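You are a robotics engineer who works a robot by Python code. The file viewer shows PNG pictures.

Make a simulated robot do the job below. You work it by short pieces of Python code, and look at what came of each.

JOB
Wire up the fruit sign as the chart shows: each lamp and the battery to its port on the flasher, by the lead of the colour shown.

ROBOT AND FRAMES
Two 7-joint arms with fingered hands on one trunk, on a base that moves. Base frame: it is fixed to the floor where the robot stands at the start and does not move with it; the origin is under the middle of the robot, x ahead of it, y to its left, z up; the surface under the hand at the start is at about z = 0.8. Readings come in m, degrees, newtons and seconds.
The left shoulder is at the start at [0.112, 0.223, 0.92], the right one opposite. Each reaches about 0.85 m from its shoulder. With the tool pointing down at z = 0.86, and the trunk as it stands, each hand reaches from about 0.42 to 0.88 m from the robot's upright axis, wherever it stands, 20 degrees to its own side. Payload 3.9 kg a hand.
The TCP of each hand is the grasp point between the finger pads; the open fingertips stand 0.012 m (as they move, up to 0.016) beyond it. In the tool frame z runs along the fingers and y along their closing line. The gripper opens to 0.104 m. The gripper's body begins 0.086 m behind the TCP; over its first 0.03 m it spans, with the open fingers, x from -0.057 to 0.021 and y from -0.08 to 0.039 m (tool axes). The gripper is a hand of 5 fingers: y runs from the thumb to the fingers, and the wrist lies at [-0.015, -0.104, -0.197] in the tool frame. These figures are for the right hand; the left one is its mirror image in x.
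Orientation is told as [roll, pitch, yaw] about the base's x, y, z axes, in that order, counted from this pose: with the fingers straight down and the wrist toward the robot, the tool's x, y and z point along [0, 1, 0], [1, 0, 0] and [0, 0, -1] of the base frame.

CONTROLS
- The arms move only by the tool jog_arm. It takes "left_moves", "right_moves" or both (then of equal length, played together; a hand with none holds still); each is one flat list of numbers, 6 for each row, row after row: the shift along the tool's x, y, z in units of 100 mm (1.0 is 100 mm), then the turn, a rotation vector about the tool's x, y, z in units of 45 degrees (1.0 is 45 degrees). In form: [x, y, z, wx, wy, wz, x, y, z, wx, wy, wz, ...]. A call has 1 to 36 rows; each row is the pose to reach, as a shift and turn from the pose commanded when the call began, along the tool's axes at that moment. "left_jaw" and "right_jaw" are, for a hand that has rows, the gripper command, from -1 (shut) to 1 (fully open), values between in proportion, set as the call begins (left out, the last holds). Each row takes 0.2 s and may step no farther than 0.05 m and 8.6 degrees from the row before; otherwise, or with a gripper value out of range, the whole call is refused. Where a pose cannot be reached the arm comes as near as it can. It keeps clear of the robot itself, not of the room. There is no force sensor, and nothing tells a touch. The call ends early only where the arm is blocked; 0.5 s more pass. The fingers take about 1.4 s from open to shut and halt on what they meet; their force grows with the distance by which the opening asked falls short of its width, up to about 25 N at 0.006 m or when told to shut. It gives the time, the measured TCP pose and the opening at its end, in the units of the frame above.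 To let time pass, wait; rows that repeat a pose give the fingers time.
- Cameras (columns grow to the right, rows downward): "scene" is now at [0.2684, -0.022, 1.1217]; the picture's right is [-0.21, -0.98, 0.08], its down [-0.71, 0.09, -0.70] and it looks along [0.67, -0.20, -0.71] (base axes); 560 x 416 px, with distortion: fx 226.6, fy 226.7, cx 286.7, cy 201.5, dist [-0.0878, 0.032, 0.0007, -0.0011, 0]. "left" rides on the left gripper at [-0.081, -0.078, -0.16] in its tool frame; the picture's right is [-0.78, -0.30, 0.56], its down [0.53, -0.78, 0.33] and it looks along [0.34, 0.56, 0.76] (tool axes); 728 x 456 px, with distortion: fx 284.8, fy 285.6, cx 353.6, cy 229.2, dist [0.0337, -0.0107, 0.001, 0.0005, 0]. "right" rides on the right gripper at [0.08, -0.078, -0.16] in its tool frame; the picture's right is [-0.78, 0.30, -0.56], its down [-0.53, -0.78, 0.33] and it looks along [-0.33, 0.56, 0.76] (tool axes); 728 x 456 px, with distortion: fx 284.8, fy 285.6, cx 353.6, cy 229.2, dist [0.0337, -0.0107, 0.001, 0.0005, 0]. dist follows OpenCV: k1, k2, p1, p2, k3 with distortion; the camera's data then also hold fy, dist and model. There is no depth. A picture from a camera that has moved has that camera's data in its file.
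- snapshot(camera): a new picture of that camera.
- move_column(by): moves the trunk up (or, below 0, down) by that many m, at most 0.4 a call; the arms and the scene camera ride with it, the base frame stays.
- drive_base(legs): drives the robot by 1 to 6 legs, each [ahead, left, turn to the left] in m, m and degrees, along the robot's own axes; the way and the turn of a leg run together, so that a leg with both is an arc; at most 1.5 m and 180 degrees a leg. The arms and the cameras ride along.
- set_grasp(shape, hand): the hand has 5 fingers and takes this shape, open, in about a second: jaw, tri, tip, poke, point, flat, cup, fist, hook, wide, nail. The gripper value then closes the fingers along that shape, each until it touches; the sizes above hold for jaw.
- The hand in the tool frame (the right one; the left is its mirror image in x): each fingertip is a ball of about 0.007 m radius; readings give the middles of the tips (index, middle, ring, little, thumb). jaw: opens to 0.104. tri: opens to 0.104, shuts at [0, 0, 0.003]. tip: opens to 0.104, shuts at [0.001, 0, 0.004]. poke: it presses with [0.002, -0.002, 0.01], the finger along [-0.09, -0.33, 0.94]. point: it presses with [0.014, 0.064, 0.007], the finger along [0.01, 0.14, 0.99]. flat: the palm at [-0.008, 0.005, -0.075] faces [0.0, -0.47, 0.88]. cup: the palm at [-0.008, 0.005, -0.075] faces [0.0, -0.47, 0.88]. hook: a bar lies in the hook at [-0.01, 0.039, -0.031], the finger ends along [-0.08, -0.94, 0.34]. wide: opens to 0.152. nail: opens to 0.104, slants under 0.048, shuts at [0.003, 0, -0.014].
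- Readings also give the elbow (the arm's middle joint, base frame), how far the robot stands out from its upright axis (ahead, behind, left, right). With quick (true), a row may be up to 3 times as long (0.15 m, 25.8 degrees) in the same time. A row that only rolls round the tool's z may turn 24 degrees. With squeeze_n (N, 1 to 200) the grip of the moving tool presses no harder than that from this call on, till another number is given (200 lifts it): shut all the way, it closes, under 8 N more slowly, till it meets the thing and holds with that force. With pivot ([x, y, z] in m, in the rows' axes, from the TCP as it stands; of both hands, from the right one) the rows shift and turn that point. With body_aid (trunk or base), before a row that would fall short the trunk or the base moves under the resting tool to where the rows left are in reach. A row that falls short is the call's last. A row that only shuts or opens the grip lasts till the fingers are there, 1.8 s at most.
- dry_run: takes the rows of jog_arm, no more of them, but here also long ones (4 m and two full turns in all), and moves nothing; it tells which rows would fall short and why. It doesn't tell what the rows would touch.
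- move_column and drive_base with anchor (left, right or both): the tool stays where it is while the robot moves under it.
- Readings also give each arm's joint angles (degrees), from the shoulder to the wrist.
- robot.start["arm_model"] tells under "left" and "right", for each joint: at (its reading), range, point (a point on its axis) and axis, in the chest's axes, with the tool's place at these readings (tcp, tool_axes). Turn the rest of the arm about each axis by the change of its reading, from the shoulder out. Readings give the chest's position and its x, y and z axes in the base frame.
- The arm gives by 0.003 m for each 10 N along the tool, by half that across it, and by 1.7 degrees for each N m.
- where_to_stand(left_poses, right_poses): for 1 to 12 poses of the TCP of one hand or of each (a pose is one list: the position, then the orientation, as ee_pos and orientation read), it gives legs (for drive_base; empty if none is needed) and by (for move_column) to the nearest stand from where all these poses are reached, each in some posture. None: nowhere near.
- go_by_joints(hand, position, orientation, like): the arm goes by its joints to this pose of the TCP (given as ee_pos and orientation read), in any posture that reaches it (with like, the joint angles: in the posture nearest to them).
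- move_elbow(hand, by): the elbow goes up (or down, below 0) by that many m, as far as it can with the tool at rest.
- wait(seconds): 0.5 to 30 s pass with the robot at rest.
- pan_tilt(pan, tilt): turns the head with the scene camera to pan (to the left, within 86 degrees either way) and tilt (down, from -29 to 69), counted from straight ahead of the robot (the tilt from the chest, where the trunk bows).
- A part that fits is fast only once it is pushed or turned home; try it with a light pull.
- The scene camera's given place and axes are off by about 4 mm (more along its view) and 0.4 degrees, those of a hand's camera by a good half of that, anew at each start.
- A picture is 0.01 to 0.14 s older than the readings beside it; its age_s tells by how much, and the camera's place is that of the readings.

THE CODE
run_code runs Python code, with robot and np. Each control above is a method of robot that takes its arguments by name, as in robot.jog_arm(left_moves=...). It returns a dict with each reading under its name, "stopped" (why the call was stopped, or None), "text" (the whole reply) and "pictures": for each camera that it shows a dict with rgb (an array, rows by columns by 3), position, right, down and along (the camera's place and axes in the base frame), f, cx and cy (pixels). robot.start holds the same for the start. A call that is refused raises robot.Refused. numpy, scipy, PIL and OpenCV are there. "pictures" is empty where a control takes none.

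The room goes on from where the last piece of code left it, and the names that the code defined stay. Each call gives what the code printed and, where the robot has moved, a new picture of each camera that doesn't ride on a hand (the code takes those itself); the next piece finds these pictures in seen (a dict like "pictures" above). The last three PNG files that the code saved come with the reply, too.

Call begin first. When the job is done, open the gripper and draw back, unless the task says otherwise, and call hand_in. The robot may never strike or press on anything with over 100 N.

Request:
begin()

```text
The code runs in /workdir/runs/start0.
clock: 0.0
left_ee_pos: [0.436, 0.0285, 1.1289]
left_orientation: [-0.1, 0.2, 0.0]
left_opening: 0.1039
left_shape: jaw
left_fingertips: [[-0.0065, 0.0583, 0.0028], [0.011, 0.0589, 0.0041], [0.0272, 0.0595, 0.0], [0.0426, 0.0566, -0.019], [-0.0005, -0.0592, 0.0022]]
left_joint angles: [158.2, 16.2, -68.2, 83.9, 97.9, -115.3, 71.5]
left_elbow: [0.321, 0.2947, 1.1591]
right_ee_pos: [0.4153, -0.2878, 1.1139]
right_orientation: [0.0, 0.1, 0.0]
right_opening: 0.1038
right_shape: jaw
right_fingertips: [[0.0056, 0.0575, 0.003], [-0.0115, 0.0585, 0.0047], [-0.0282, 0.0588, 0.0004], [-0.0432, 0.0568, -0.019], [0.0006, -0.0592, 0.0023]]
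right_joint angles: [164.6, 55.9, -76.5, 97.6, -76.2, 115.3, -134.1]
right_elbow: [0.2256, -0.4839, 1.0823]
trunk travel left (down, up): [-0.068, 0.323]
robot x, y, heading: [-0.0029, 0.0022, -0.2]
stands out: [0.512, 0.454, 0.369, 0.557]
chest position: [0.0762, -0.0002, 0.9335]
chest axes: [[0.9322, 0.0005, -0.3618], [0.0, 1.0, 0.0013], [0.3618, -0.0012, 0.9322]]
head pan, tilt: [-12.7, 24.8]
at 0 s; pictures: scene
```

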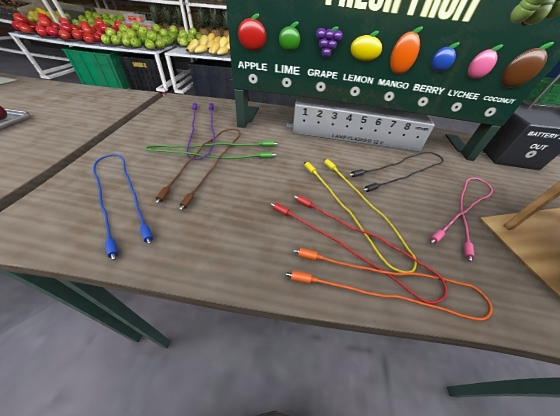

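```python
from PIL import Image
import cv2, json
def save(p,name,scale=1):
    im=Image.fromarray(p['rgb'])
    if scale!=1: im=im.resize((int(im.width*scale),int(im.height*scale)),Image.LANCZOS)
    im.save(name)
print(robot.start.keys())
print({k:v for k,v in robot.start['pictures']['scene'].items() if k!='rgb'})
print(robot.start['arm_model'])
r=robot.snapshot(camera='left'); save(r['pictures']['left'],'l.png',1.5)
r=robot.snapshot(camera='right'); save(r['pictures']['right'],'r.png',1.5)
r=robot.snapshot(camera='scene'); save(r['pictures']['scene'],'s.png',2.5)
print(r['text'])
```

```text
dict_keys(['stopped', 'text', 'clock', 'left_ee_pos', 'left_orientation', 'left_opening', 'left_shape', 'left_fingertips', 'left_joint angles', 'left_elbow', 'right_ee_pos', 'right_orientation', 'right_opening', 'right_shape', 'right_fingertips', 'right_joint angles', 'right_elbow', 'trunk travel left (down, up)', 'robot x, y, heading', 'stands out', 'chest position', 'chest axes', 'head pan, tilt', 'pictures', 'arm_model'])
{'position': array([ 0.2684, -0.022 ,  1.1217]), 'right': array([-0.2053, -0.9756,  0.0784]), 'down': array([-0.7104,  0.0934, -0.6976]), 'along': array([ 0.6732, -0.1989, -0.7122]), 'f': 226.6, 'cx': 286.7, 'cy': 201.5, 'fy': 226.7, 'dist': array([-0.0878,  0.032 ,  0.0007, -0.0011,  0.    ]), 'model': 'radial', 'age_s': 0.038}
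{'left': {'at': [158.21, 16.16, -68.16, 83.94, 97.85, -115.26, 71.47], 'range': [[-66.0, 170.0], [-23.0, 147.0], [-147.0, 147.0], [2.0, 144.0], [-164.0, 164.0], [-115.0, 115.0], [-172.0, 172.0]], 'point': [[0.0377, 0.1547, -0.0002], [0.0377, 0.2242, -0.0002], [0.0726, 0.2517, 0.0875], [0.1489, 0.2979, 0.2997], [0.136, 0.2224, 0.3622], [0.0924, 0.0463, 0.4589], [0.1392, 0.0462, 0.43]], 'axis': [[-0.0005, -1.0, 0.0012], [-0.9294, 0.0009, 0.369], [-0.3546, -0.2792, -0.8924], [0.9008, -0.358, -0.2459], [0.2119, 0.8565, -0.4706], [-0.4986, -0.3194, -0.8059], [-0.8506, 0.0011, 0.5258]], 'slides': [False, False, False, False, False, False, False], 'tcp': [0.2613, 0.031, 0.313], 'tool_axes': [[0.0, 1.0, -0.002], [0.9318, 0.0007, 0.3628], [0.3628, -0.0018, -0.9318]]}, 'right': {'at': [164.57, 55.89, -76.5, 97.55, -76.18, 115.29, -134.13], 'range': [[-66.0, 170.0], [-23.0, 147.0], [-147.0, 147.0], [2.0, 144.0], [-164.0, 164.0], [-115.0, 115.0], [-172.0, 172.0]], 'point': [[0.0376, -0.1524, 0.0002], [0.0375, -0.2219, 0.0003], [0.052, -0.3032, 0.0536], [0.0856, -0.482, 0.1946], [0.0854, -0.434, 0.281], [0.0788, -0.3003, 0.437], [0.1256, -0.3004, 0.4081]], 'axis': [[-0.0005, -1.0, 0.0012], [0.9646, -0.0008, -0.2637], [0.1475, -0.8274, 0.5419], [-0.989, -0.1304, 0.0701], [-0.032, 0.6503, 0.759], [-0.3766, 0.6956, -0.6118], [0.8508, -0.0017, -0.5256]], 'slides': [False, False, False, False, False, False, False], 'tcp': [0.2478, -0.2857, 0.2912], 'tool_axes': [[0.0009, 1.0, -0.0017], [0.9317, -0.0003, 0.3632], [0.3632, -0.002, -0.9317]]}}
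taken
at 0 s; pictures: l.png, r.png, s.png
```

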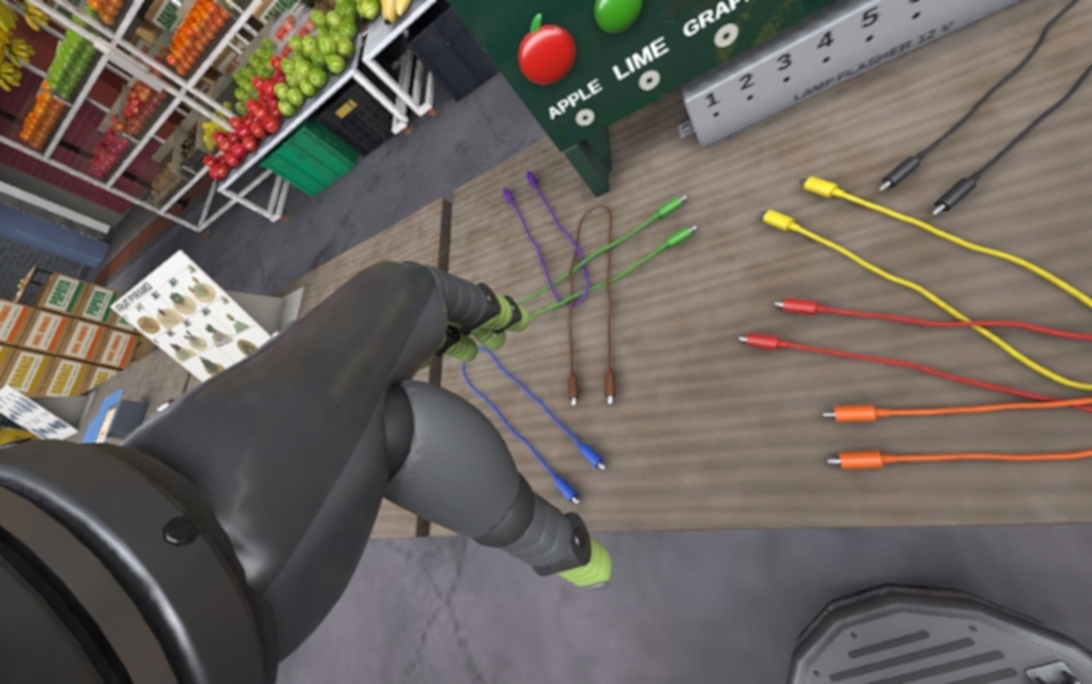

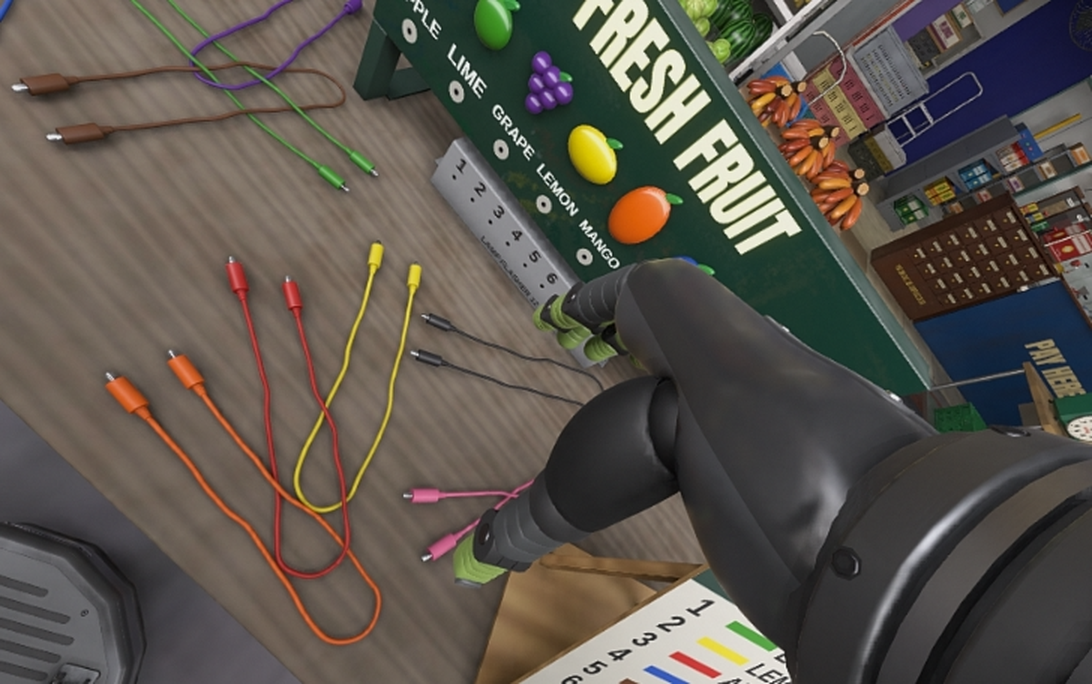

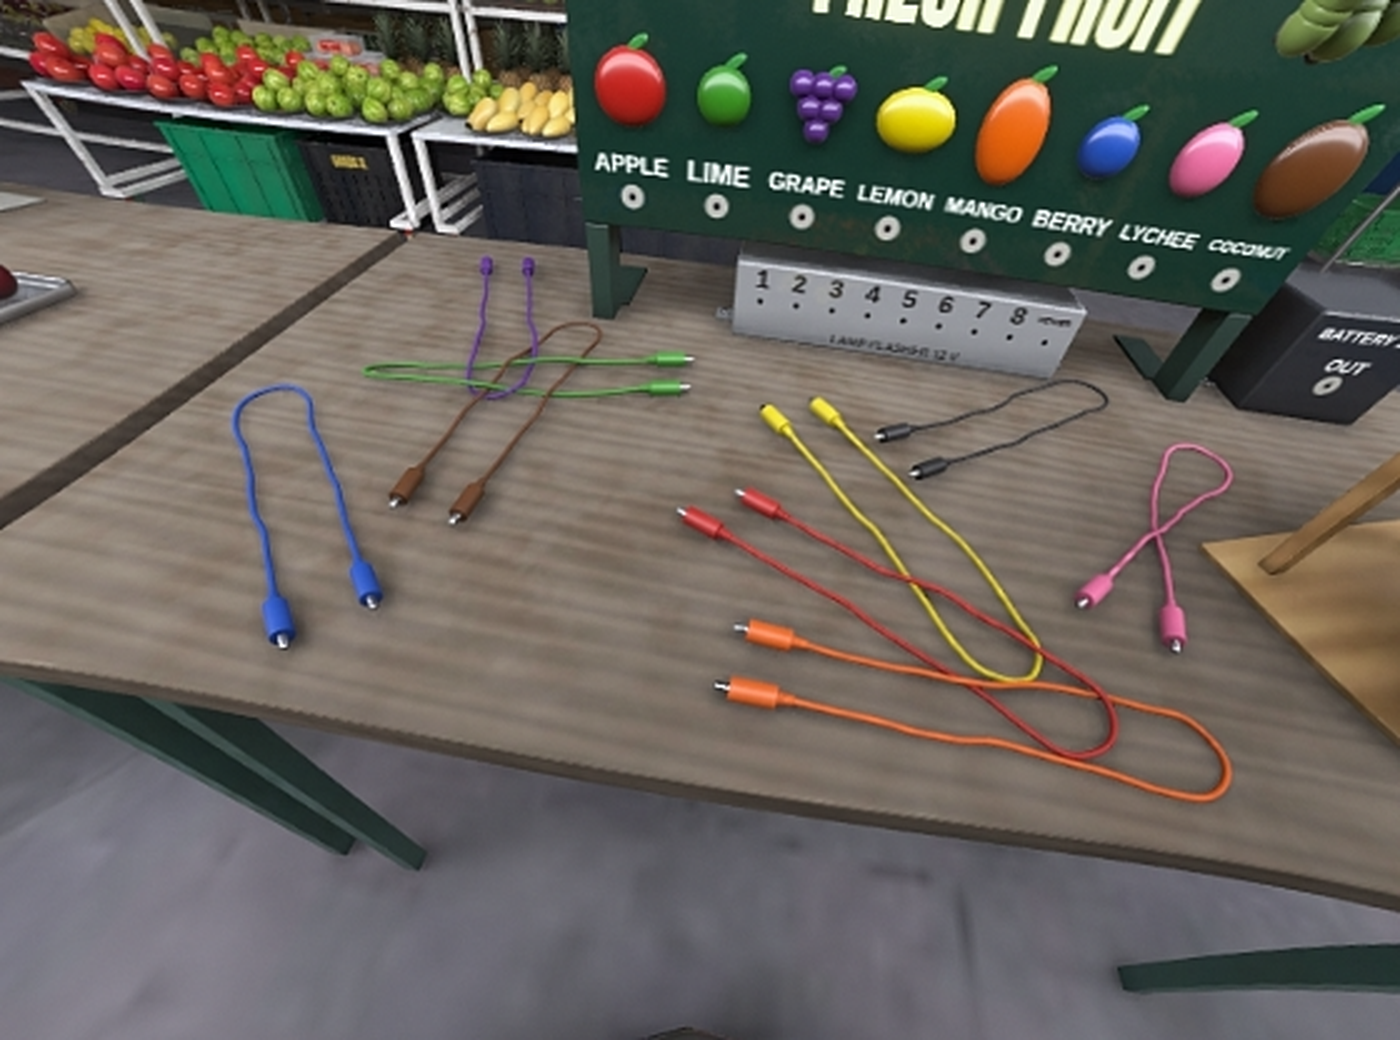

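```python
S0=r['pictures']['scene']
r=robot.pan_tilt(pan=-60,tilt=10)
print(r['text'])
p=robot.snapshot(camera='scene')['pictures']['scene']; save(p,'s.png',2.5)
```

```text
clock: 1.6
left_ee_pos: [0.436, 0.0285, 1.1289]
left_orientation: [0.0, 0.2, 0.0]
left_opening: 0.1039
left_shape: jaw
left_fingertips: [[-0.0065, 0.0583, 0.0028], [0.011, 0.0589, 0.0041], [0.0272, 0.0595, 0.0], [0.0426, 0.0566, -0.019], [-0.0005, -0.0592, 0.0022]]
left_joint angles: [158.2, 16.1, -68.2, 83.9, 97.9, -115.3, 71.4]
left_elbow: [0.321, 0.2947, 1.1591]
right_ee_pos: [0.4157, -0.2877, 1.1136]
right_orientation: [0.1, 0.1, 0.0]
right_opening: 0.1038
right_shape: jaw
right_fingertips: [[0.0056, 0.0575, 0.003], [-0.0115, 0.0585, 0.0047], [-0.0282, 0.0588, 0.0004], [-0.0432, 0.0568, -0.019], [0.0006, -0.0592, 0.0023]]
right_joint angles: [164.5, 55.9, -76.5, 97.5, -76.2, 115.2, -134.1]
right_elbow: [0.2256, -0.4839, 1.0823]
trunk travel left (down, up): [-0.068, 0.323]
robot x, y, heading: [-0.0029, 0.0022, -0.2]
stands out: [0.512, 0.454, 0.369, 0.557]
chest position: [0.0762, -0.0002, 0.9335]
chest axes: [[0.9323, 0.0005, -0.3618], [0.0, 1.0, 0.0013], [0.3618, -0.0012, 0.9322]]
head pan, tilt: [-60.1, 10.0]
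at 2 s; pictures: scene, s.png
```

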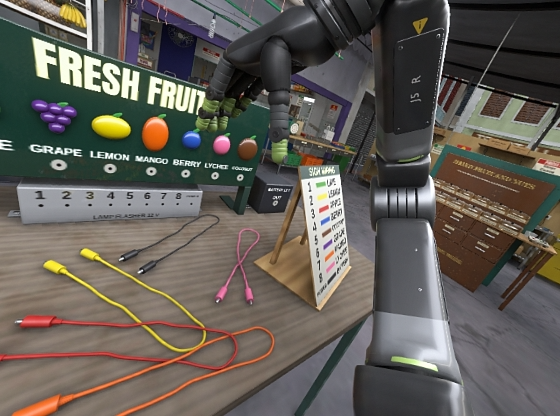

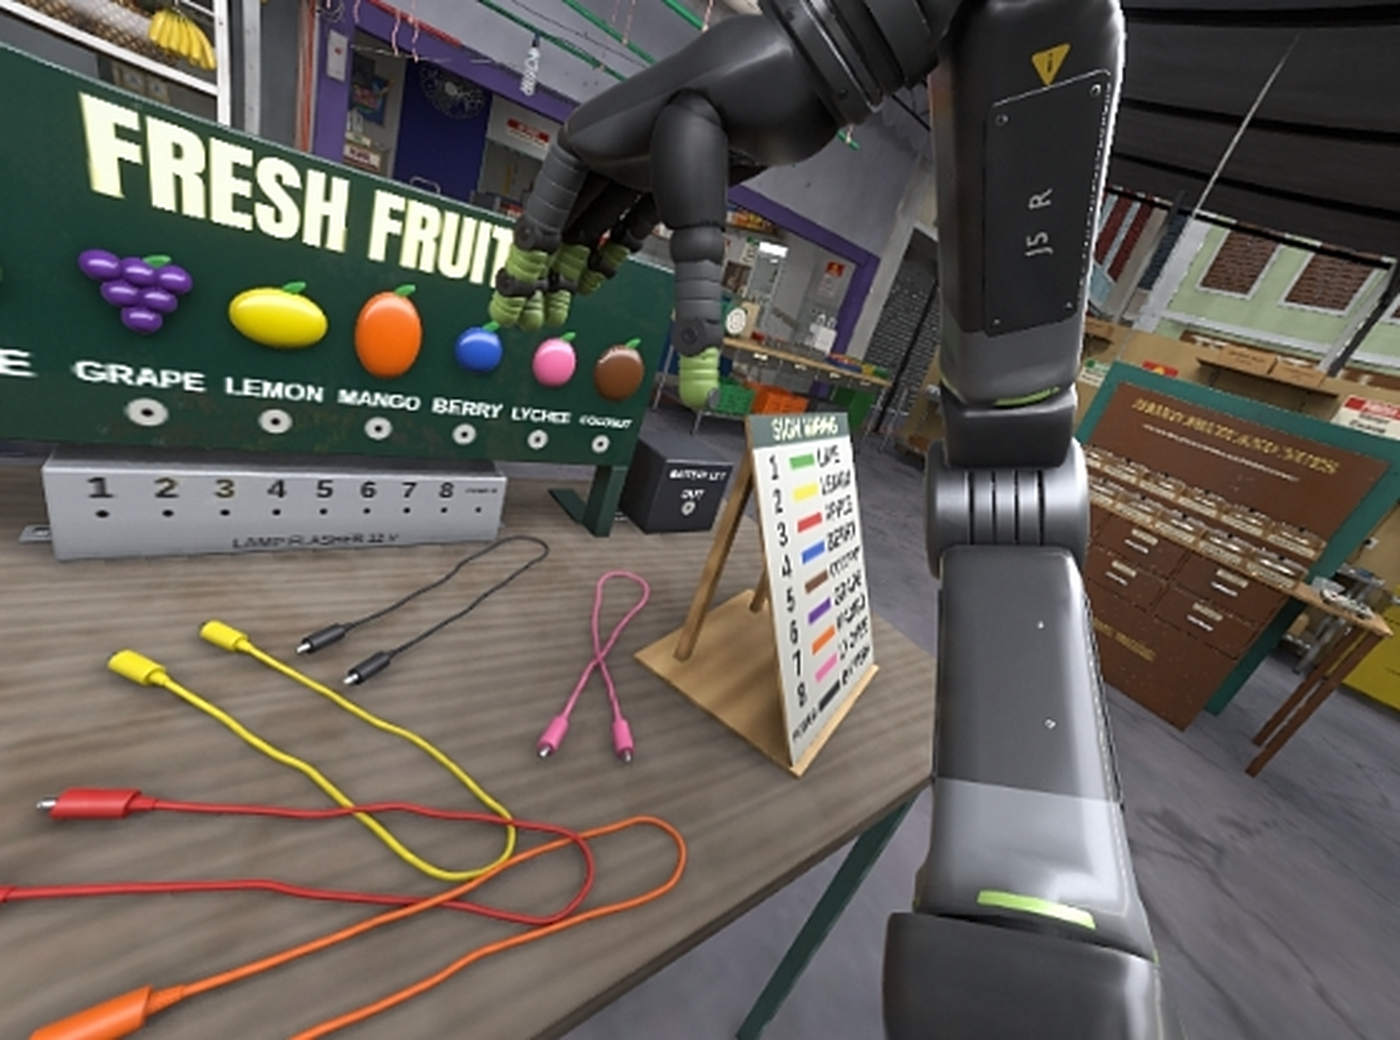

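```python
src = r'''
import numpy as np, cv2
from PIL import Image, ImageDraw
from scipy.spatial.transform import Rotation as Rot
from scipy.optimize import least_squares
np.set_printoptions(precision=4,suppress=True,linewidth=150)
R0=np.array([[0,1,0],[1,0,0],[0,0,-1]],float).T
def ori2R(o): return Rot.from_euler('xyz',o,degrees=True).as_matrix()@R0
def R2ori(R): return Rot.from_matrix(R@R0.T).as_euler('xyz',degrees=True)
def unit(v):
    v=np.asarray(v,float); return v/np.linalg.norm(v)
def rv(axis,deg): return Rot.from_rotvec(unit(axis)*np.radians(deg)).as_matrix()
def Kof(p): return np.array([[p['f'],0,p['cx']],[0,p['fy'],p['cy']],[0,0,1.]])
def camR(p):
    M=np.array([p['right'],p['down'],p['along']],float).T
    u,s,vt=np.linalg.svd(M); return u@vt
def ray(p,u,v):
    n=cv2.undistortPointsIter(np.array([[[u,v]]],float),Kof(p),np.array(p['dist'],float),None,None,(3,50,1e-9))[0,0]
    return np.array(p['position'],float),unit(camR(p)@np.array([n[0],n[1],1]))
def proj(p,X):
    X=np.atleast_2d(np.array(X,float)); c=(X-p['position'])@camR(p)
    x=c[:,0]/c[:,2]; y=c[:,1]/c[:,2]; r2=x*x+y*y
    k1,k2,p1,p2,k3=p['dist']
    d=1+k1*r2+k2*r2*r2+k3*r2**3
    xd=x*d+2*p1*x*y+p2*(r2+2*x*x); yd=y*d+p1*(r2+2*y*y)+2*p2*x*y
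    o=np.stack([p['f']*xd+p['cx'],p['fy']*yd+p['cy']],1)
    return o[0] if len(o)==1 else o
def onplane(p,u,v,z):
    o,d=ray(p,u,v); return o+d*(z-o[2])/d[2]
def onpl(p,u,v,P,n):
    o,d=ray(p,u,v); return o+d*np.dot(np.array(P)-o,n)/np.dot(d,n)
def tri(obs):
    A=np.zeros((3,3)); b=np.zeros(3)
    for p,u,v in obs:
        o,d=ray(p,u,v); M=np.eye(3)-np.outer(d,d); A+=M; b+=M@o
    X=np.linalg.solve(A,b)
    return X,[np.round(proj(p,X)-[u,v],1).tolist() for p,u,v in obs]
def save(p,name,scale=1):
    im=Image.fromarray(p['rgb'])
    if scale!=1: im=im.resize((int(im.width*scale),int(im.height*scale)),Image.LANCZOS)
    im.save(name)
def cropim(p,c,w=60,h=None,s=8,marks=None,grid=10):
    h=h or w
    x0=int(round(c[0]-w/2)); y0=int(round(c[1]-h/2))
    im=Image.fromarray(p['rgb']).crop((x0,y0,x0+w,y0+h)).resize((w*s,h*s),Image.BICUBIC)
    d=ImageDraw.Draw(im)
    if grid:
        for x in range((x0//grid+1)*grid,x0+w,grid):
            X=(x-x0+.5)*s; d.line([(X,0),(X,8)],fill=(255,255,0)); d.text((X+2,8),str(x),fill=(255,255,0))
        for y in range((y0//grid+1)*grid,y0+h,grid):
            Y=(y-y0+.5)*s; d.line([(0,Y),(8,Y)],fill=(255,255,0)); d.text((10,Y-5),str(y),fill=(255,255,0))
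    for m in (marks if marks is not None else []):
        X=(m[0]-x0+.5)*s; Y=(m[1]-y0+.5)*s
        col=m[2] if len(m)>2 else (255,0,255)
        d.line([(X-5,Y),(X+5,Y)],fill=col); d.line([(X,Y-5),(X,Y+5)],fill=col)
    return im
def tile(ims,name,cols=None):
    cols=cols or len(ims); rows=(len(ims)+cols-1)//cols
    w=max(i.width for i in ims); h=max(i.height for i in ims)
    o=Image.new('RGB',(w*cols,h*rows))
    for k,i in enumerate(ims): o.paste(i,((k%cols)*w,(k//cols)*h))
    o.save(name)
def snap(c): return robot.snapshot(camera=c)['pictures'][c]
'''
open('h1.py','w').write(src); exec(src)
S1=p
L0=snap('left'); Rr0=snap('right')
print({k:v for k,v in L0.items() if k!='rgb'})
print({k:v for k,v in Rr0.items() if k!='rgb'})
def o(p,u,v,s): return (p,(u+.5)/s-.5,(v+.5)/s-.5)
print('apple',tri([o(S0,632,196,2.5),o(L0,585,117,1.5),o(Rr0,409,31,1.5)]))
print('lime',tri([o(S0,716,206,2.5),o(L0,649,80,1.5),o(Rr0,457,91,1.5)]))
print('grape',tri([o(S0,801,217,2.5),o(L0,726,35,1.5),o(Rr0,501,149,1.5)]))
print('lemon',tri([o(S0,887,229,2.5),o(Rr0,544,204,1.5)]))
print('mango',tri([o(S0,972,241,2.5),o(Rr0,584,256,1.5)]))
print('p1',tri([o(S0,760,301,2.5),o(L0,717,115,1.5),o(Rr0,456,178,1.5)]))
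print('p2',tri([o(S0,796,305,2.5),o(L0,750,98,1.5),o(Rr0,474,201,1.5)]))
print('p5',tri([o(S0,903,321,2.5),o(L0,869,38,1.5),o(Rr0,525,271,1.5)]))
print('red tip',tri([o(S0,681,512,2.5),o(L0,741,339,1.5),o(Rr0,231,259,1.5)]))
print('or tip',tri([o(S0,718,686,2.5),o(L0,830,461,1.5),o(Rr0,109,376,1.5)]))
print('or back',tri([o(S0,778,697,2.5),o(L0,881,460,1.5),o(Rr0,140,407,1.5)]))
print('brown tip',tri([o(S0,453,521,2.5),o(L0,610,402,1.5),o(Rr0,49,137,1.5)]))
print('green tip',tri([o(S0,692,358,2.5),o(L0,686,198,1.5),o(Rr0,378,175,1.5)]))
tile([cropim(Rr0,(100,262),70,s=10),cropim(L0,(570,292),70,s=10)],'c.png')
```

```text
{'position': array([ 0.358 , -0.0526,  1.2891]), 'right': array([-0.2967, -0.7758, -0.5569]), 'down': array([-0.7782,  0.5344, -0.3299]), 'along': array([ 0.5536,  0.3355, -0.7623]), 'f': 284.8, 'cx': 353.6, 'cy': 229.2, 'fy': 285.6, 'dist': array([ 0.0337, -0.0107,  0.001 ,  0.0005,  0.    ]), 'model': 'radial', 'age_s': 0.03}
{'position': array([ 0.3377, -0.2088,  1.2746]), 'right': array([ 0.2962, -0.7769,  0.5556]), 'down': array([-0.7776, -0.5339, -0.3321]), 'along': array([ 0.5547, -0.3336, -0.7622]), 'f': 284.8, 'cx': 353.6, 'cy': 229.2, 'fy': 285.6, 'dist': array([ 0.0337, -0.0107,  0.001 ,  0.0005,  0.    ]), 'model': 'radial', 'age_s': 0.029}
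apple (array([ 0.8401, -0.0757,  0.9462]), [[0.7, 1.0], [0.1, -0.3], [-0.6, -2.1]])
lime (array([ 0.815 , -0.1511,  0.9459]), [[0.5, 0.9], [0.2, -1.0], [-0.7, -1.4]])
grape (array([ 0.7868, -0.2261,  0.9467]), [[0.5, 0.9], [0.3, -0.8], [-0.4, -1.4]])
lemon (array([ 0.76  , -0.3021,  0.9476]), [[0.6, 0.6], [-0.0, -1.2]])
mango (array([ 0.7302, -0.3748,  0.95  ]), [[0.6, 0.6], [-0.0, -1.1]])
p1 (array([ 0.7976, -0.2014,  0.8572]), [[0.6, 1.1], [0.3, -1.6], [-1.1, -1.3]])
p2 (array([ 0.7842, -0.236 ,  0.8585]), [[0.4, 1.2], [0.9, -1.8], [-0.9, -1.7]])
p5 (array([ 0.7448, -0.3411,  0.8582]), [[0.7, 1.7], [2.8, -0.9], [-0.1, -3.7]])
red tip (array([ 0.5494, -0.0773,  0.8189]), [[-0.4, 0.5], [0.9, -1.0], [-0.8, -0.6]])
or tip (array([ 0.412 , -0.0762,  0.8161]), [[-0.6, 0.8], [1.6, -0.8], [-0.7, -1.1]])
or back (array([ 0.3986, -0.108 ,  0.8192]), [[-0.8, 0.4], [1.3, -1.6], [-1.5, 0.2]])
brown tip (array([0.5615, 0.0826, 0.8193]), [[0.1, 0.5], [0.4, -0.4], [-0.9, -1.1]])
green tip (array([ 0.7502, -0.1232,  0.8219]), [[0.6, 1.0], [0.1, -1.4], [-1.3, -1.3]])
at 2 s; pictures: c.png
```

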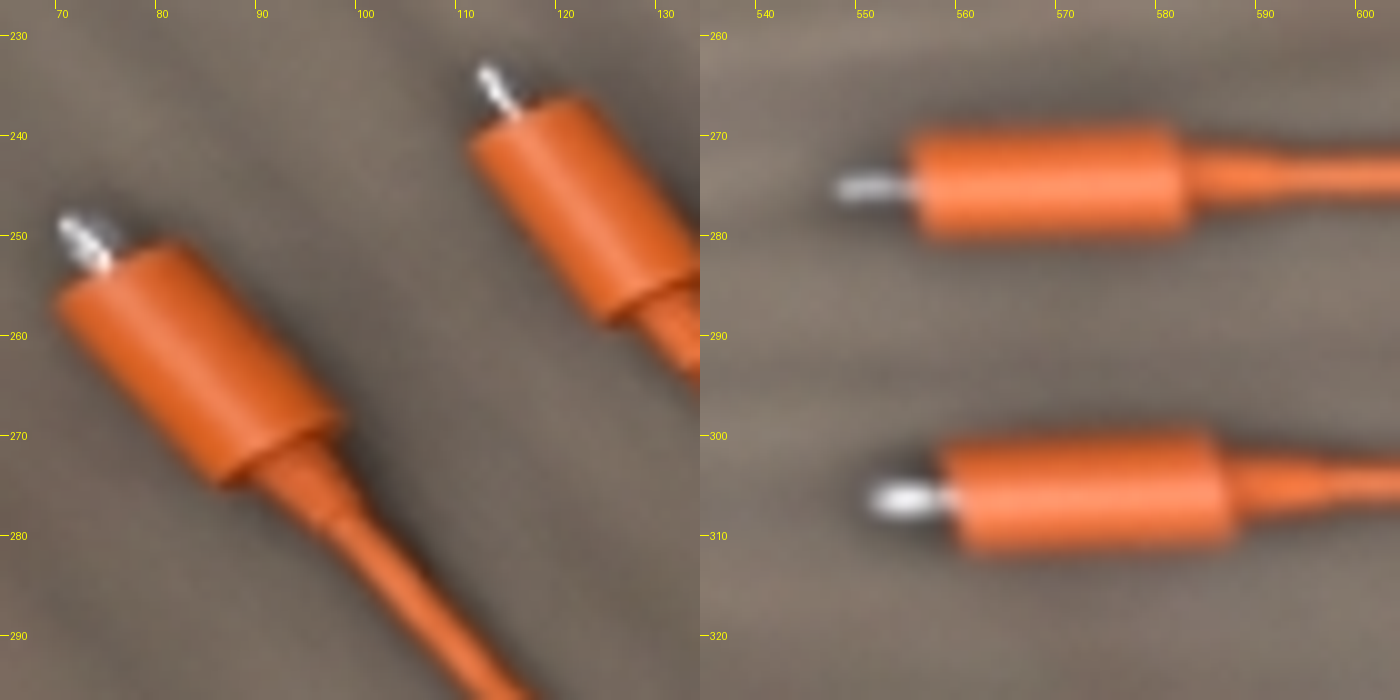

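```python
r=robot.move_column(by=0.2); print(r['text'])
for sh in ['tri','nail','tip']:
    r=robot.set_grasp(shape=sh,hand='right'); print(sh,r['right_fingertips'],r['right_opening'])
    r=robot.jog_arm(right_moves=[0]*6,right_jaw=-0.7); print(' shut to 16mm',r['right_fingertips'],r['right_opening'], r['clock'])
    globals()['P_'+sh]=snap('right')
tile([Image.fromarray(globals()['P_'+sh]['rgb']) for sh in ['tri','nail','tip']],'c.png',cols=2)
r=robot.pan_tilt(pan=-20,tilt=35)
```

```text
clock: 4.6
left_ee_pos: [0.4371, 0.0278, 1.3291]
left_orientation: [-0.2, 0.2, 0.0]
left_opening: 0.1039
left_shape: jaw
left_fingertips: [[-0.0065, 0.0583, 0.0028], [0.011, 0.0589, 0.0041], [0.0272, 0.0595, 0.0], [0.0426, 0.0566, -0.019], [-0.0005, -0.0592, 0.0022]]
left_joint angles: [127.4, 12.9, -62.9, 77.6, 81.0, -115.0, 62.2]
left_elbow: [0.2898, 0.2773, 1.3383]
right_ee_pos: [0.417, -0.29, 1.3138]
right_orientation: [-0.2, 0.2, 0.0]
right_opening: 0.1038
right_shape: jaw
right_fingertips: [[0.0056, 0.0575, 0.003], [-0.0115, 0.0585, 0.0047], [-0.0282, 0.0588, 0.0004], [-0.0432, 0.0568, -0.019], [0.0006, -0.0592, 0.0023]]
right_joint angles: [125.6, 50.4, -61.7, 92.1, -92.4, 115.0, -139.8]
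right_elbow: [0.2067, -0.463, 1.277]
trunk travel left (down, up): [-0.268, 0.123]
robot x, y, heading: [-0.0029, 0.0022, -0.2]
stands out: [0.513, 0.385, 0.354, 0.543]
chest position: [-0.0132, -0.0007, 1.1525]
chest axes: [[0.9983, 0.0001, -0.0585], [0.0, 1.0, 0.0014], [0.0585, -0.0013, 0.9983]]
head pan, tilt: [-60.1, 10.0]
tri [[0.0082, 0.0581, 0.0023], [-0.008, 0.0593, 0.0032], [-0.024, -0.0072, -0.0531], [-0.0373, -0.0093, -0.0575], [0.0006, -0.0592, 0.0023]] 0.102
 shut to 16mm [[0.0091, 0.0136, 0.0037], [-0.0092, 0.0152, 0.004], [-0.0251, -0.0077, -0.0545], [-0.0362, -0.0079, -0.0624], [0.0001, -0.0158, 0.0031]] 0.0141 8.3
nail [[0.0021, 0.0579, 0.0017], [-0.0093, -0.0044, -0.0416], [-0.0251, -0.0077, -0.0545], [-0.0362, -0.0079, -0.0624], [0.0001, -0.0589, 0.0016]] 0.0917
 shut to 16mm [[0.0032, 0.0149, -0.0133], [-0.0095, -0.0031, -0.047], [-0.0251, -0.0077, -0.0545], [-0.0364, -0.008, -0.0626], [0.0033, -0.0163, -0.0145]] 0.0157 11.3
tip [[0.0001, 0.0567, 0.0035], [-0.0095, -0.0031, -0.047], [-0.0251, -0.0077, -0.0545], [-0.0364, -0.008, -0.0626], [0.0009, -0.058, 0.0018]] 0.0962
 shut to 16mm [[0.0017, 0.014, 0.004], [-0.009, -0.0036, -0.0469], [-0.0251, -0.0077, -0.0545], [-0.0371, -0.0078, -0.0616], [0.0002, -0.0152, 0.0032]] 0.0128 14.8
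at 16 s; pictures: scene, c.png
```

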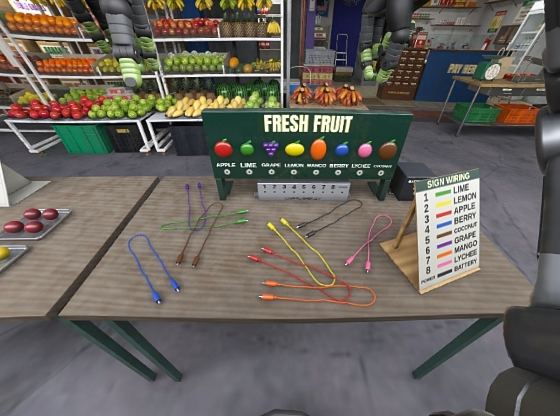

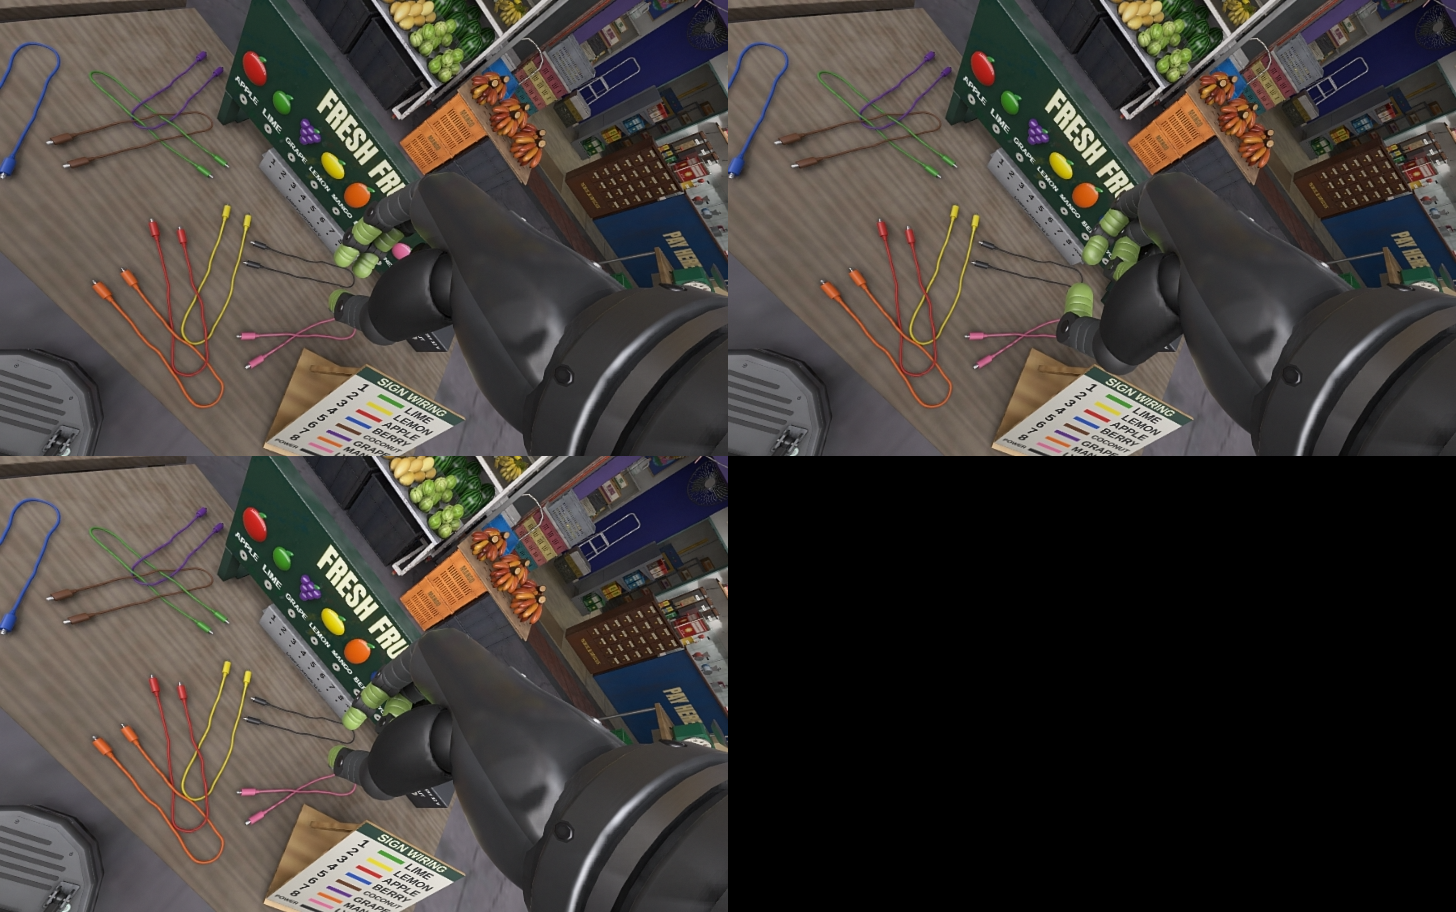

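```python
rr=robot.snapshot(camera='scene'); print(rr.keys()); S2=rr['pictures']['scene']
ang=np.radians(-20.2)
U=np.array([np.cos(ang),np.sin(ang),0]); V=np.array([-np.sin(ang),np.cos(ang),0]); Z=np.array([0,0,1.])
Fm=np.array([U,V,Z]).T
def toS(X): return np.array(X)@Fm
def toB(s): return np.array(s)@Fm.T
def ortho(p,u0=0.25,u1=1.0,v0=-0.8,v1=0.6,res=0.001,z=0.815,grid=0.05,marks=()):
    us=np.arange(u1,u0,-res); vs=np.arange(v1,v0,-res)
    VV,UU=np.meshgrid(vs,us)
    X=toB(np.stack([UU.ravel(),VV.ravel(),np.full(UU.size,z)],1))
    uv=proj(p,X).astype(np.float32)
    c=((X-p['position'])@camR(p)); bad=(c[:,2]<0.01)|(np.hypot(c[:,0],c[:,1])>1.9*c[:,2]); uv[bad]=-100
    im=cv2.remap(p['rgb'],uv[:,0].reshape(UU.shape),uv[:,1].reshape(UU.shape),cv2.INTER_CUBIC)
    im=Image.fromarray(im); d=ImageDraw.Draw(im)
    if grid:
        for u in np.arange(np.ceil(u0/grid)*grid,u1,grid):
            y=(u1-u)/res; d.line([(0,y),(10,y)],fill=(255,255,0)); d.text((12,y-5),'%.2f'%u,fill=(255,255,0))
            for v in np.arange(np.ceil(v0/grid)*grid,v1,grid):
                x=(v1-v)/res; d.line([(x-2,y),(x+2,y)],fill=(0,255,255)); d.line([(x,y-2),(x,y+2)],fill=(0,255,255))
        for v in np.arange(np.ceil(v0/grid)*grid,v1,grid):
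            x=(v1-v)/res; d.line([(x,0),(x,10)],fill=(255,255,0)); d.text((x-12,12),'%.2f'%v,fill=(255,255,0))
    for m in marks:
        x=(v1-m[1])/res; y=(u1-m[0])/res; d.ellipse([x-3,y-3,x+3,y+3],outline=(255,0,255))
    return im
ortho(S2).save('o.png'); ortho(P_tri).save('o2.png'); save(S2,'s.png',2.5)
```

```text
dict_keys(['stopped', 'text', 'taken', 'pictures'])
at 16 s; pictures: o.png, o2.png, s.png
```

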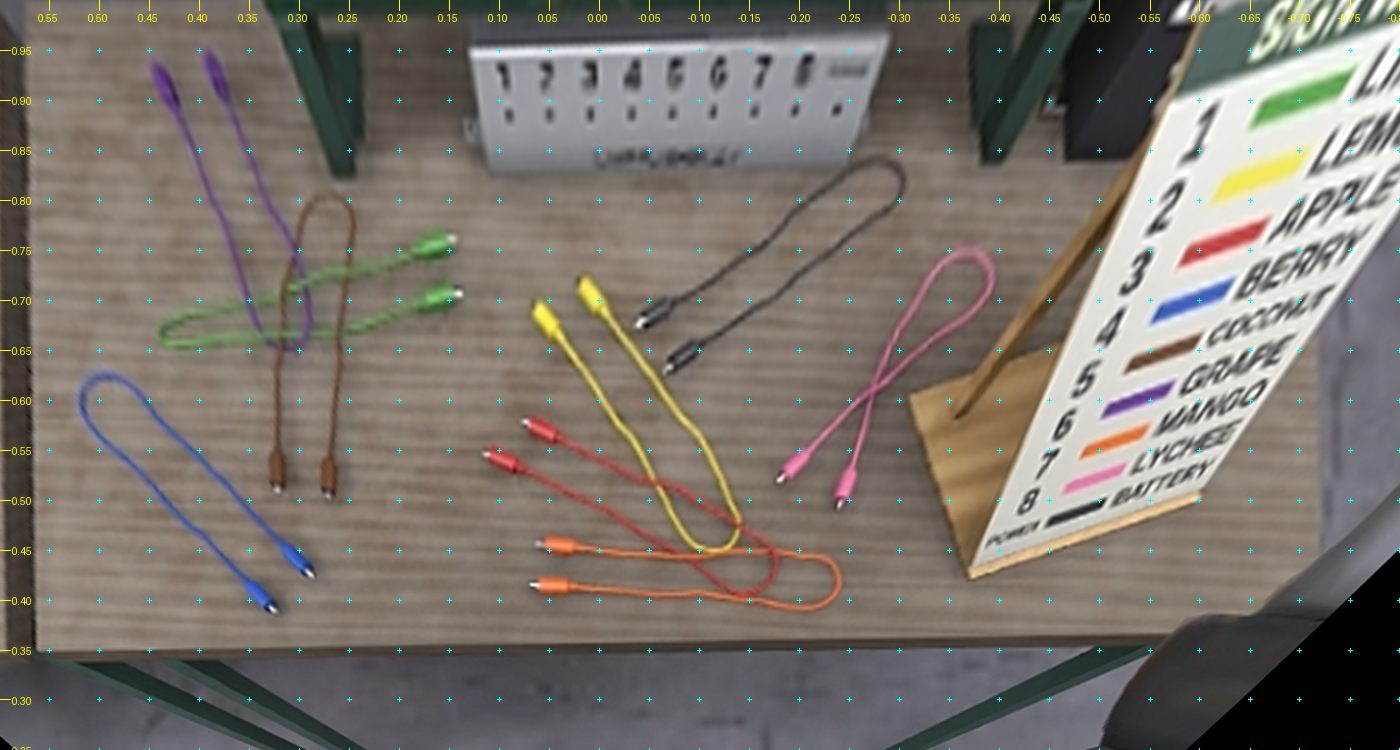

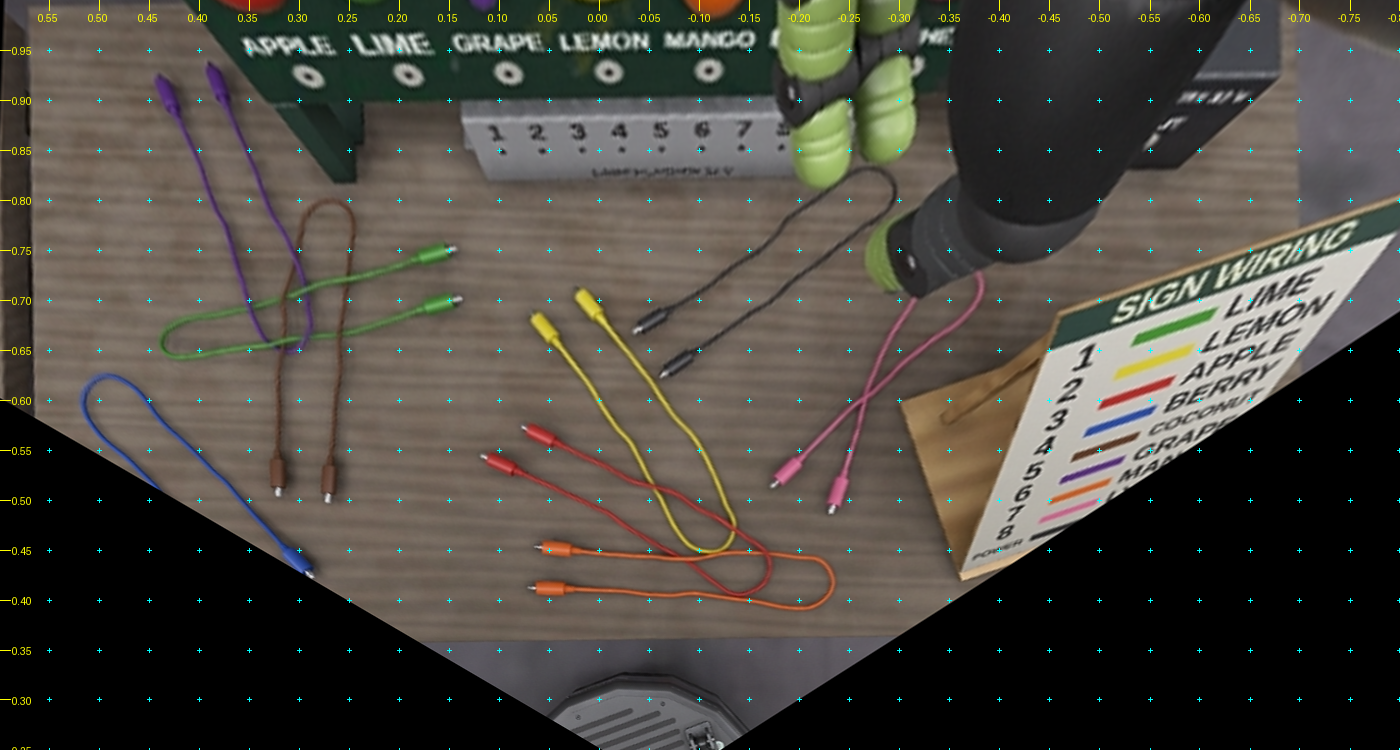

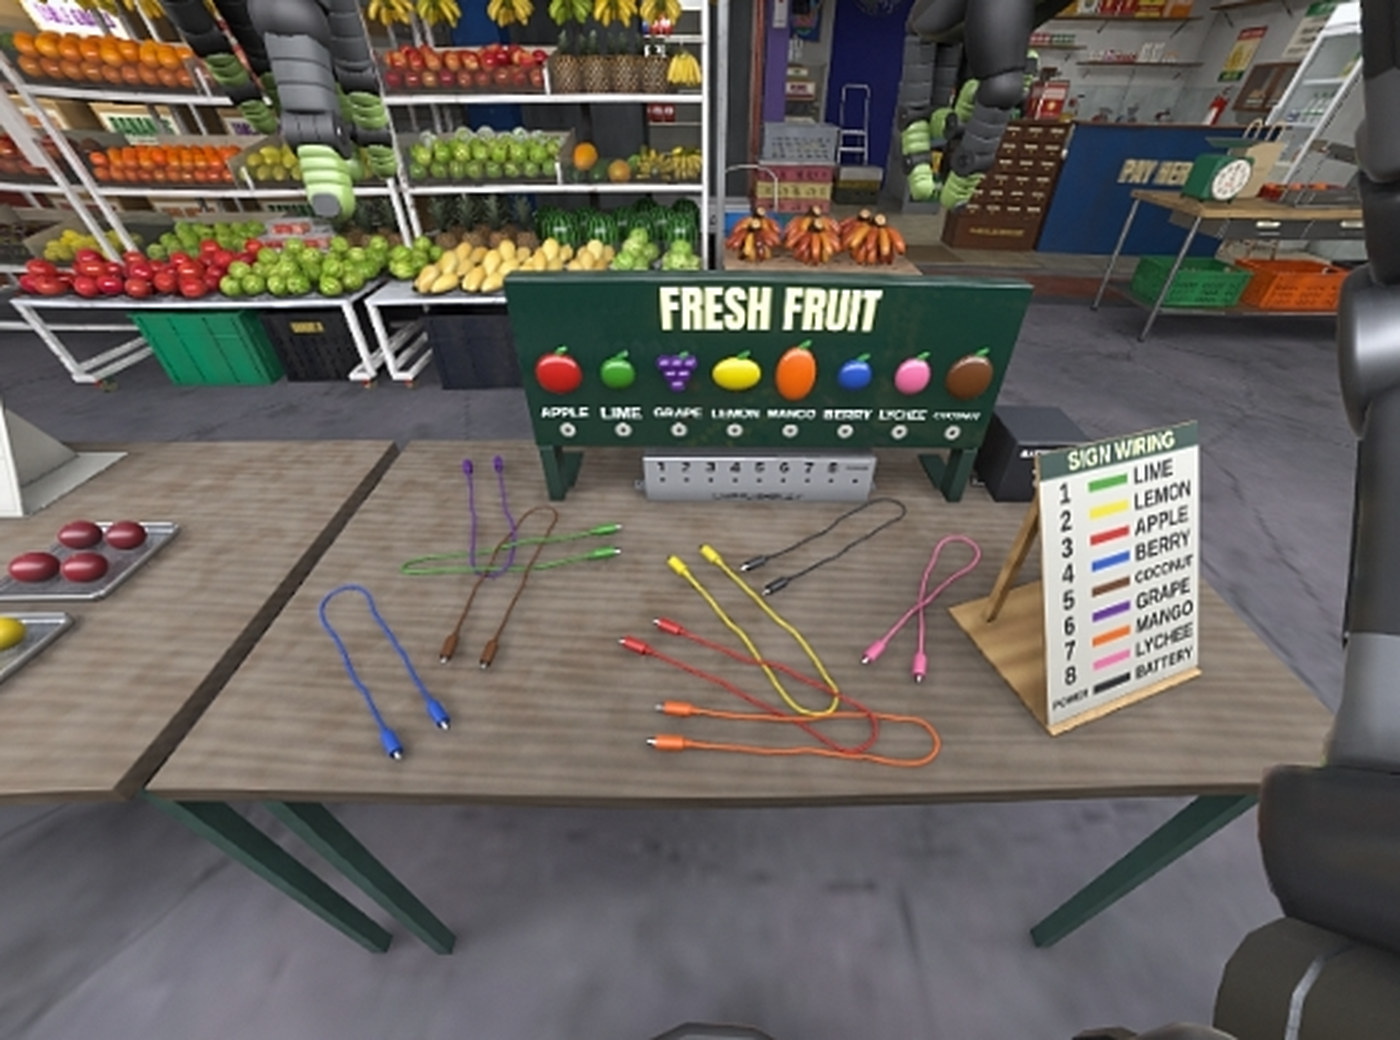

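```python
src = r'''
AM=robot.start['arm_model']
class St: pass
G=St(); G.r=r
def upd(r):
    if 'left_ee_pos' in r: G.r=r
    if r.get('stopped'): print('STOPPED:',r['stopped'])
    return r
def pose(h,r=None):
    r=r or G.r
    return np.array(r[h+'_ee_pos'],float),ori2R(r[h+'_orientation'])
def qof(h): return np.array(G.r[h+'_joint angles'],float)
def chest(r=None):
    r=r or G.r
    M=np.array(r['chest axes'],float).T; u,s,vt=np.linalg.svd(M)
    return np.array(r['chest position'],float),u@vt
_AM={}
for h in ('left','right'):
    m=AM[h]; M=np.array(m['tool_axes'],float).T; u,s,vt=np.linalg.svd(M)
    _AM[h]=(np.array(m['at']),np.array(m['point']),np.array([unit(a) for a in m['axis']]),np.array(m['tcp']),u@vt,np.array(m['range']))
def _rod(a,t):
    K=np.array([[0,-a[2],a[1]],[a[2],0,-a[0]],[-a[1],a[0],0]])
    return np.eye(3)+np.sin(t)*K+(1-np.cos(t))*K@K
def fk(h,q,ch=None):
    at,pts,ax,tcp,Rt,rng=_AM[h]; cp,cR=ch or chest()
    R=cR.copy(); t=cp.copy(); P=[];A=[]
    for i in range(7):
        P.append(R@pts[i]+t); A.append(R@ax[i])
        Ri=_rod(ax[i],np.radians(q[i]-at[i]))
        t=t+R@(pts[i]-Ri@pts[i]); R=R@Ri
    return R@tcp+t,R@Rt,np.array(P),np.array(A)
def ik(h,p,R,q0,ch=None,it=60,mar=3,center=0.0):
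    rng=_AM[h][5]; q=np.array(q0,float); lo=rng[:,0]+mar; hi=rng[:,1]-mar
    ch=ch or chest()
    for k in range(it):
        pp,RR,P,A=fk(h,q,ch)
        e=np.r_[p-pp,0.25*Rot.from_matrix(R@RR.T).as_rotvec()]
        J=np.vstack([np.cross(A,pp-P).T,0.25*A.T])
        if np.linalg.norm(e)<2e-4 and (center==0 or k>it*0.6): break
        w=np.ones(7)
        for _ in range(2):
            Jw=J*w; Ji=Jw.T@np.linalg.inv(Jw@Jw.T+2e-4*np.eye(6)); dq=np.degrees(Ji@e)
            if center and k<it*0.6:
                x=(q-(lo+hi)/2)/((hi-lo)/2); g=-center*x**5*40
                dq=dq+(np.eye(7)-Ji@Jw)@(g*w)
            blk=((q<=lo+1e-6)&(dq<0))|((q>=hi-1e-6)&(dq>0))
            if not blk.any(): break
            w[blk]=0
        m=np.abs(dq).max()
        if m>20: dq*=20/m
        q=np.clip(q+dq,lo,hi)
    pp,RR,P,A=fk(h,q,ch)
    err=np.linalg.norm(np.r_[p-pp,0.25*Rot.from_matrix(R@RR.T).as_rotvec()])
    return q,err
def margin(h,q):
    rng=_AM[h][5]; return np.minimum(q-rng[:,0],rng[:,1]-q).min()
def interp(p0,Ra,p1,Rb,ds=0.035,da=7.0,ease=True):
    w=Rot.from_matrix(Rb@Ra.T).as_rotvec()
    n=max(1,int(np.ceil(max(np.linalg.norm(p1-p0)/ds,np.degrees(np.linalg.norm(w))/da)-1e-9)))
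    ts=[(i+1)/n for i in range(n)]
    if ease and n>=3: ts=[0.4/n]+ts[:-1]+[1-0.4/n,1]
    return [(p0+(p1-p0)*t,Rot.from_rotvec(w*t).as_matrix()@Ra) for t in ts]
def rows_from(p0,Ra,path):
    o=[]
    for p,R in path:
        o+=list(Ra.T@(p-p0)/0.1)+list(np.degrees(Rot.from_matrix(Ra.T@R).as_rotvec())/45)
    return [float(x) for x in o]
def play(h,path,jaw=None,base=None,**kw):
    p0,Ra=base or pose(h); r=None
    while path:
        seg,path=path[:36],path[36:]
        a={h+'_moves':rows_from(p0,Ra,seg)}; a.update(kw)
        if jaw is not None: a[h+'_jaw']=float(jaw)
        r=upd(robot.jog_arm(**a)); p0,Ra=seg[-1]
        if r['stopped']: break
    return r
def perr(h,p,R):
    pp,RR=pose(h); return np.round((pp-p)@Fm*1000,1),round(float(np.degrees(Rot.from_matrix(RR@R.T).magnitude())),1)
def move(h,wps,jaw=None,ds=0.035,da=7.0,quiet=False,**kw):
    if isinstance(wps,tuple): wps=[wps]
    p0,Ra=pose(h); path=[]
    for p,R in wps:
        R=Ra if R is None else R; p=p0 if p is None else np.array(p,float)
        path+=interp(p0,Ra,p,R,ds,da); p0,Ra=p,R
    r=play(h,path,jaw,**kw)
    if not quiet: print(h,'at',toS(pose(h)[0]),'err',*perr(h,p0,Ra),'q',qof(h).round(0),'elb',toS(r[h+'_elbow']).round(2),'t',r['clock'])
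    return r
def grip(h,jaw,**kw):
    r=upd(robot.jog_arm(**{h+'_moves':[0]*6,h+'_jaw':float(jaw)},**kw)); return r[h+'_opening']
'''
open('h2.py','w').write(src); exec(src)
for h in ('left','right'):
    pp,RR,P,A=fk(h,qof(h)); print(pp,pose(h)[0],R2ori(RR),P[3],G.r[h+'_elbow'])
    print('upper',np.linalg.norm(P[3]-P[1]),'fore',np.linalg.norm(P[5]-P[3]), 'wrist in tool',(P[5]-pp)@RR,(P[6]-pp)@RR,A[6]@RR)
print(G.r['text'])
```

```text
[0.4316 0.0304 1.3315] [0.4354 0.0285 1.3284] [-0.1938 -0.0955 -0.0094] [0.2859 0.2799 1.3401] [0.2903, 0.2804, 1.3408]
upper 0.32823324181197877 fore 0.3030501280057158 wrist in tool [ 0.015  -0.1044 -0.1973] [ 0.015  -0.0713 -0.1534] [ 0.0001 -0.6019 -0.7986]
[ 0.4099 -0.2851  1.3164] [ 0.4137 -0.2876  1.3147] [-0.254  -0.131  -0.0051] [ 0.2061 -0.4634  1.2787] [0.2075, -0.4655, 1.2749]
upper 0.32820423686288897 fore 0.30301609403923985 wrist in tool [-0.015  -0.1045 -0.1972] [-0.015  -0.0714 -0.1533] [0.     0.6018 0.7987]
clock: 16.3
left_ee_pos: [0.4354, 0.0285, 1.3284]
left_orientation: [-0.2, 0.2, 0.0]
left_opening: 0.1039
left_shape: jaw
left_fingertips: [[-0.0065, 0.0583, 0.0028], [0.011, 0.0589, 0.0041], [0.0272, 0.0595, 0.0], [0.0426, 0.0566, -0.019], [-0.0005, -0.0592, 0.0022]]
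left_joint angles: [127.5, 13.0, -62.9, 77.7, 81.1, -115.0, 62.2]
left_elbow: [0.2903, 0.2804, 1.3408]
right_ee_pos: [0.4137, -0.2876, 1.3147]
right_orientation: [-0.2, 0.1, 0.0]
right_opening: 0.0151
right_shape: tip
right_fingertips: [[0.0017, 0.014, 0.004], [-0.009, -0.0036, -0.0469], [-0.0251, -0.0077, -0.0545], [-0.0371, -0.0078, -0.0616], [0.0006, -0.0159, 0.0025]]
right_joint angles: [125.9, 50.3, -61.6, 92.3, -92.2, 115.2, -139.4]
right_elbow: [0.2075, -0.4655, 1.2749]
trunk travel left (down, up): [-0.268, 0.123]
robot x, y, heading: [-0.0029, 0.0022, -0.2]
stands out: [0.512, 0.385, 0.355, 0.543]
chest position: [-0.0137, -0.0006, 1.1525]
chest axes: [[0.9983, 0.0001, -0.0581], [0.0, 1.0, 0.0013], [0.0581, -0.0013, 0.9983]]
head pan, tilt: [-20.0, 35.1]
at 16 s; pictures: none, as the robot has not moved
```

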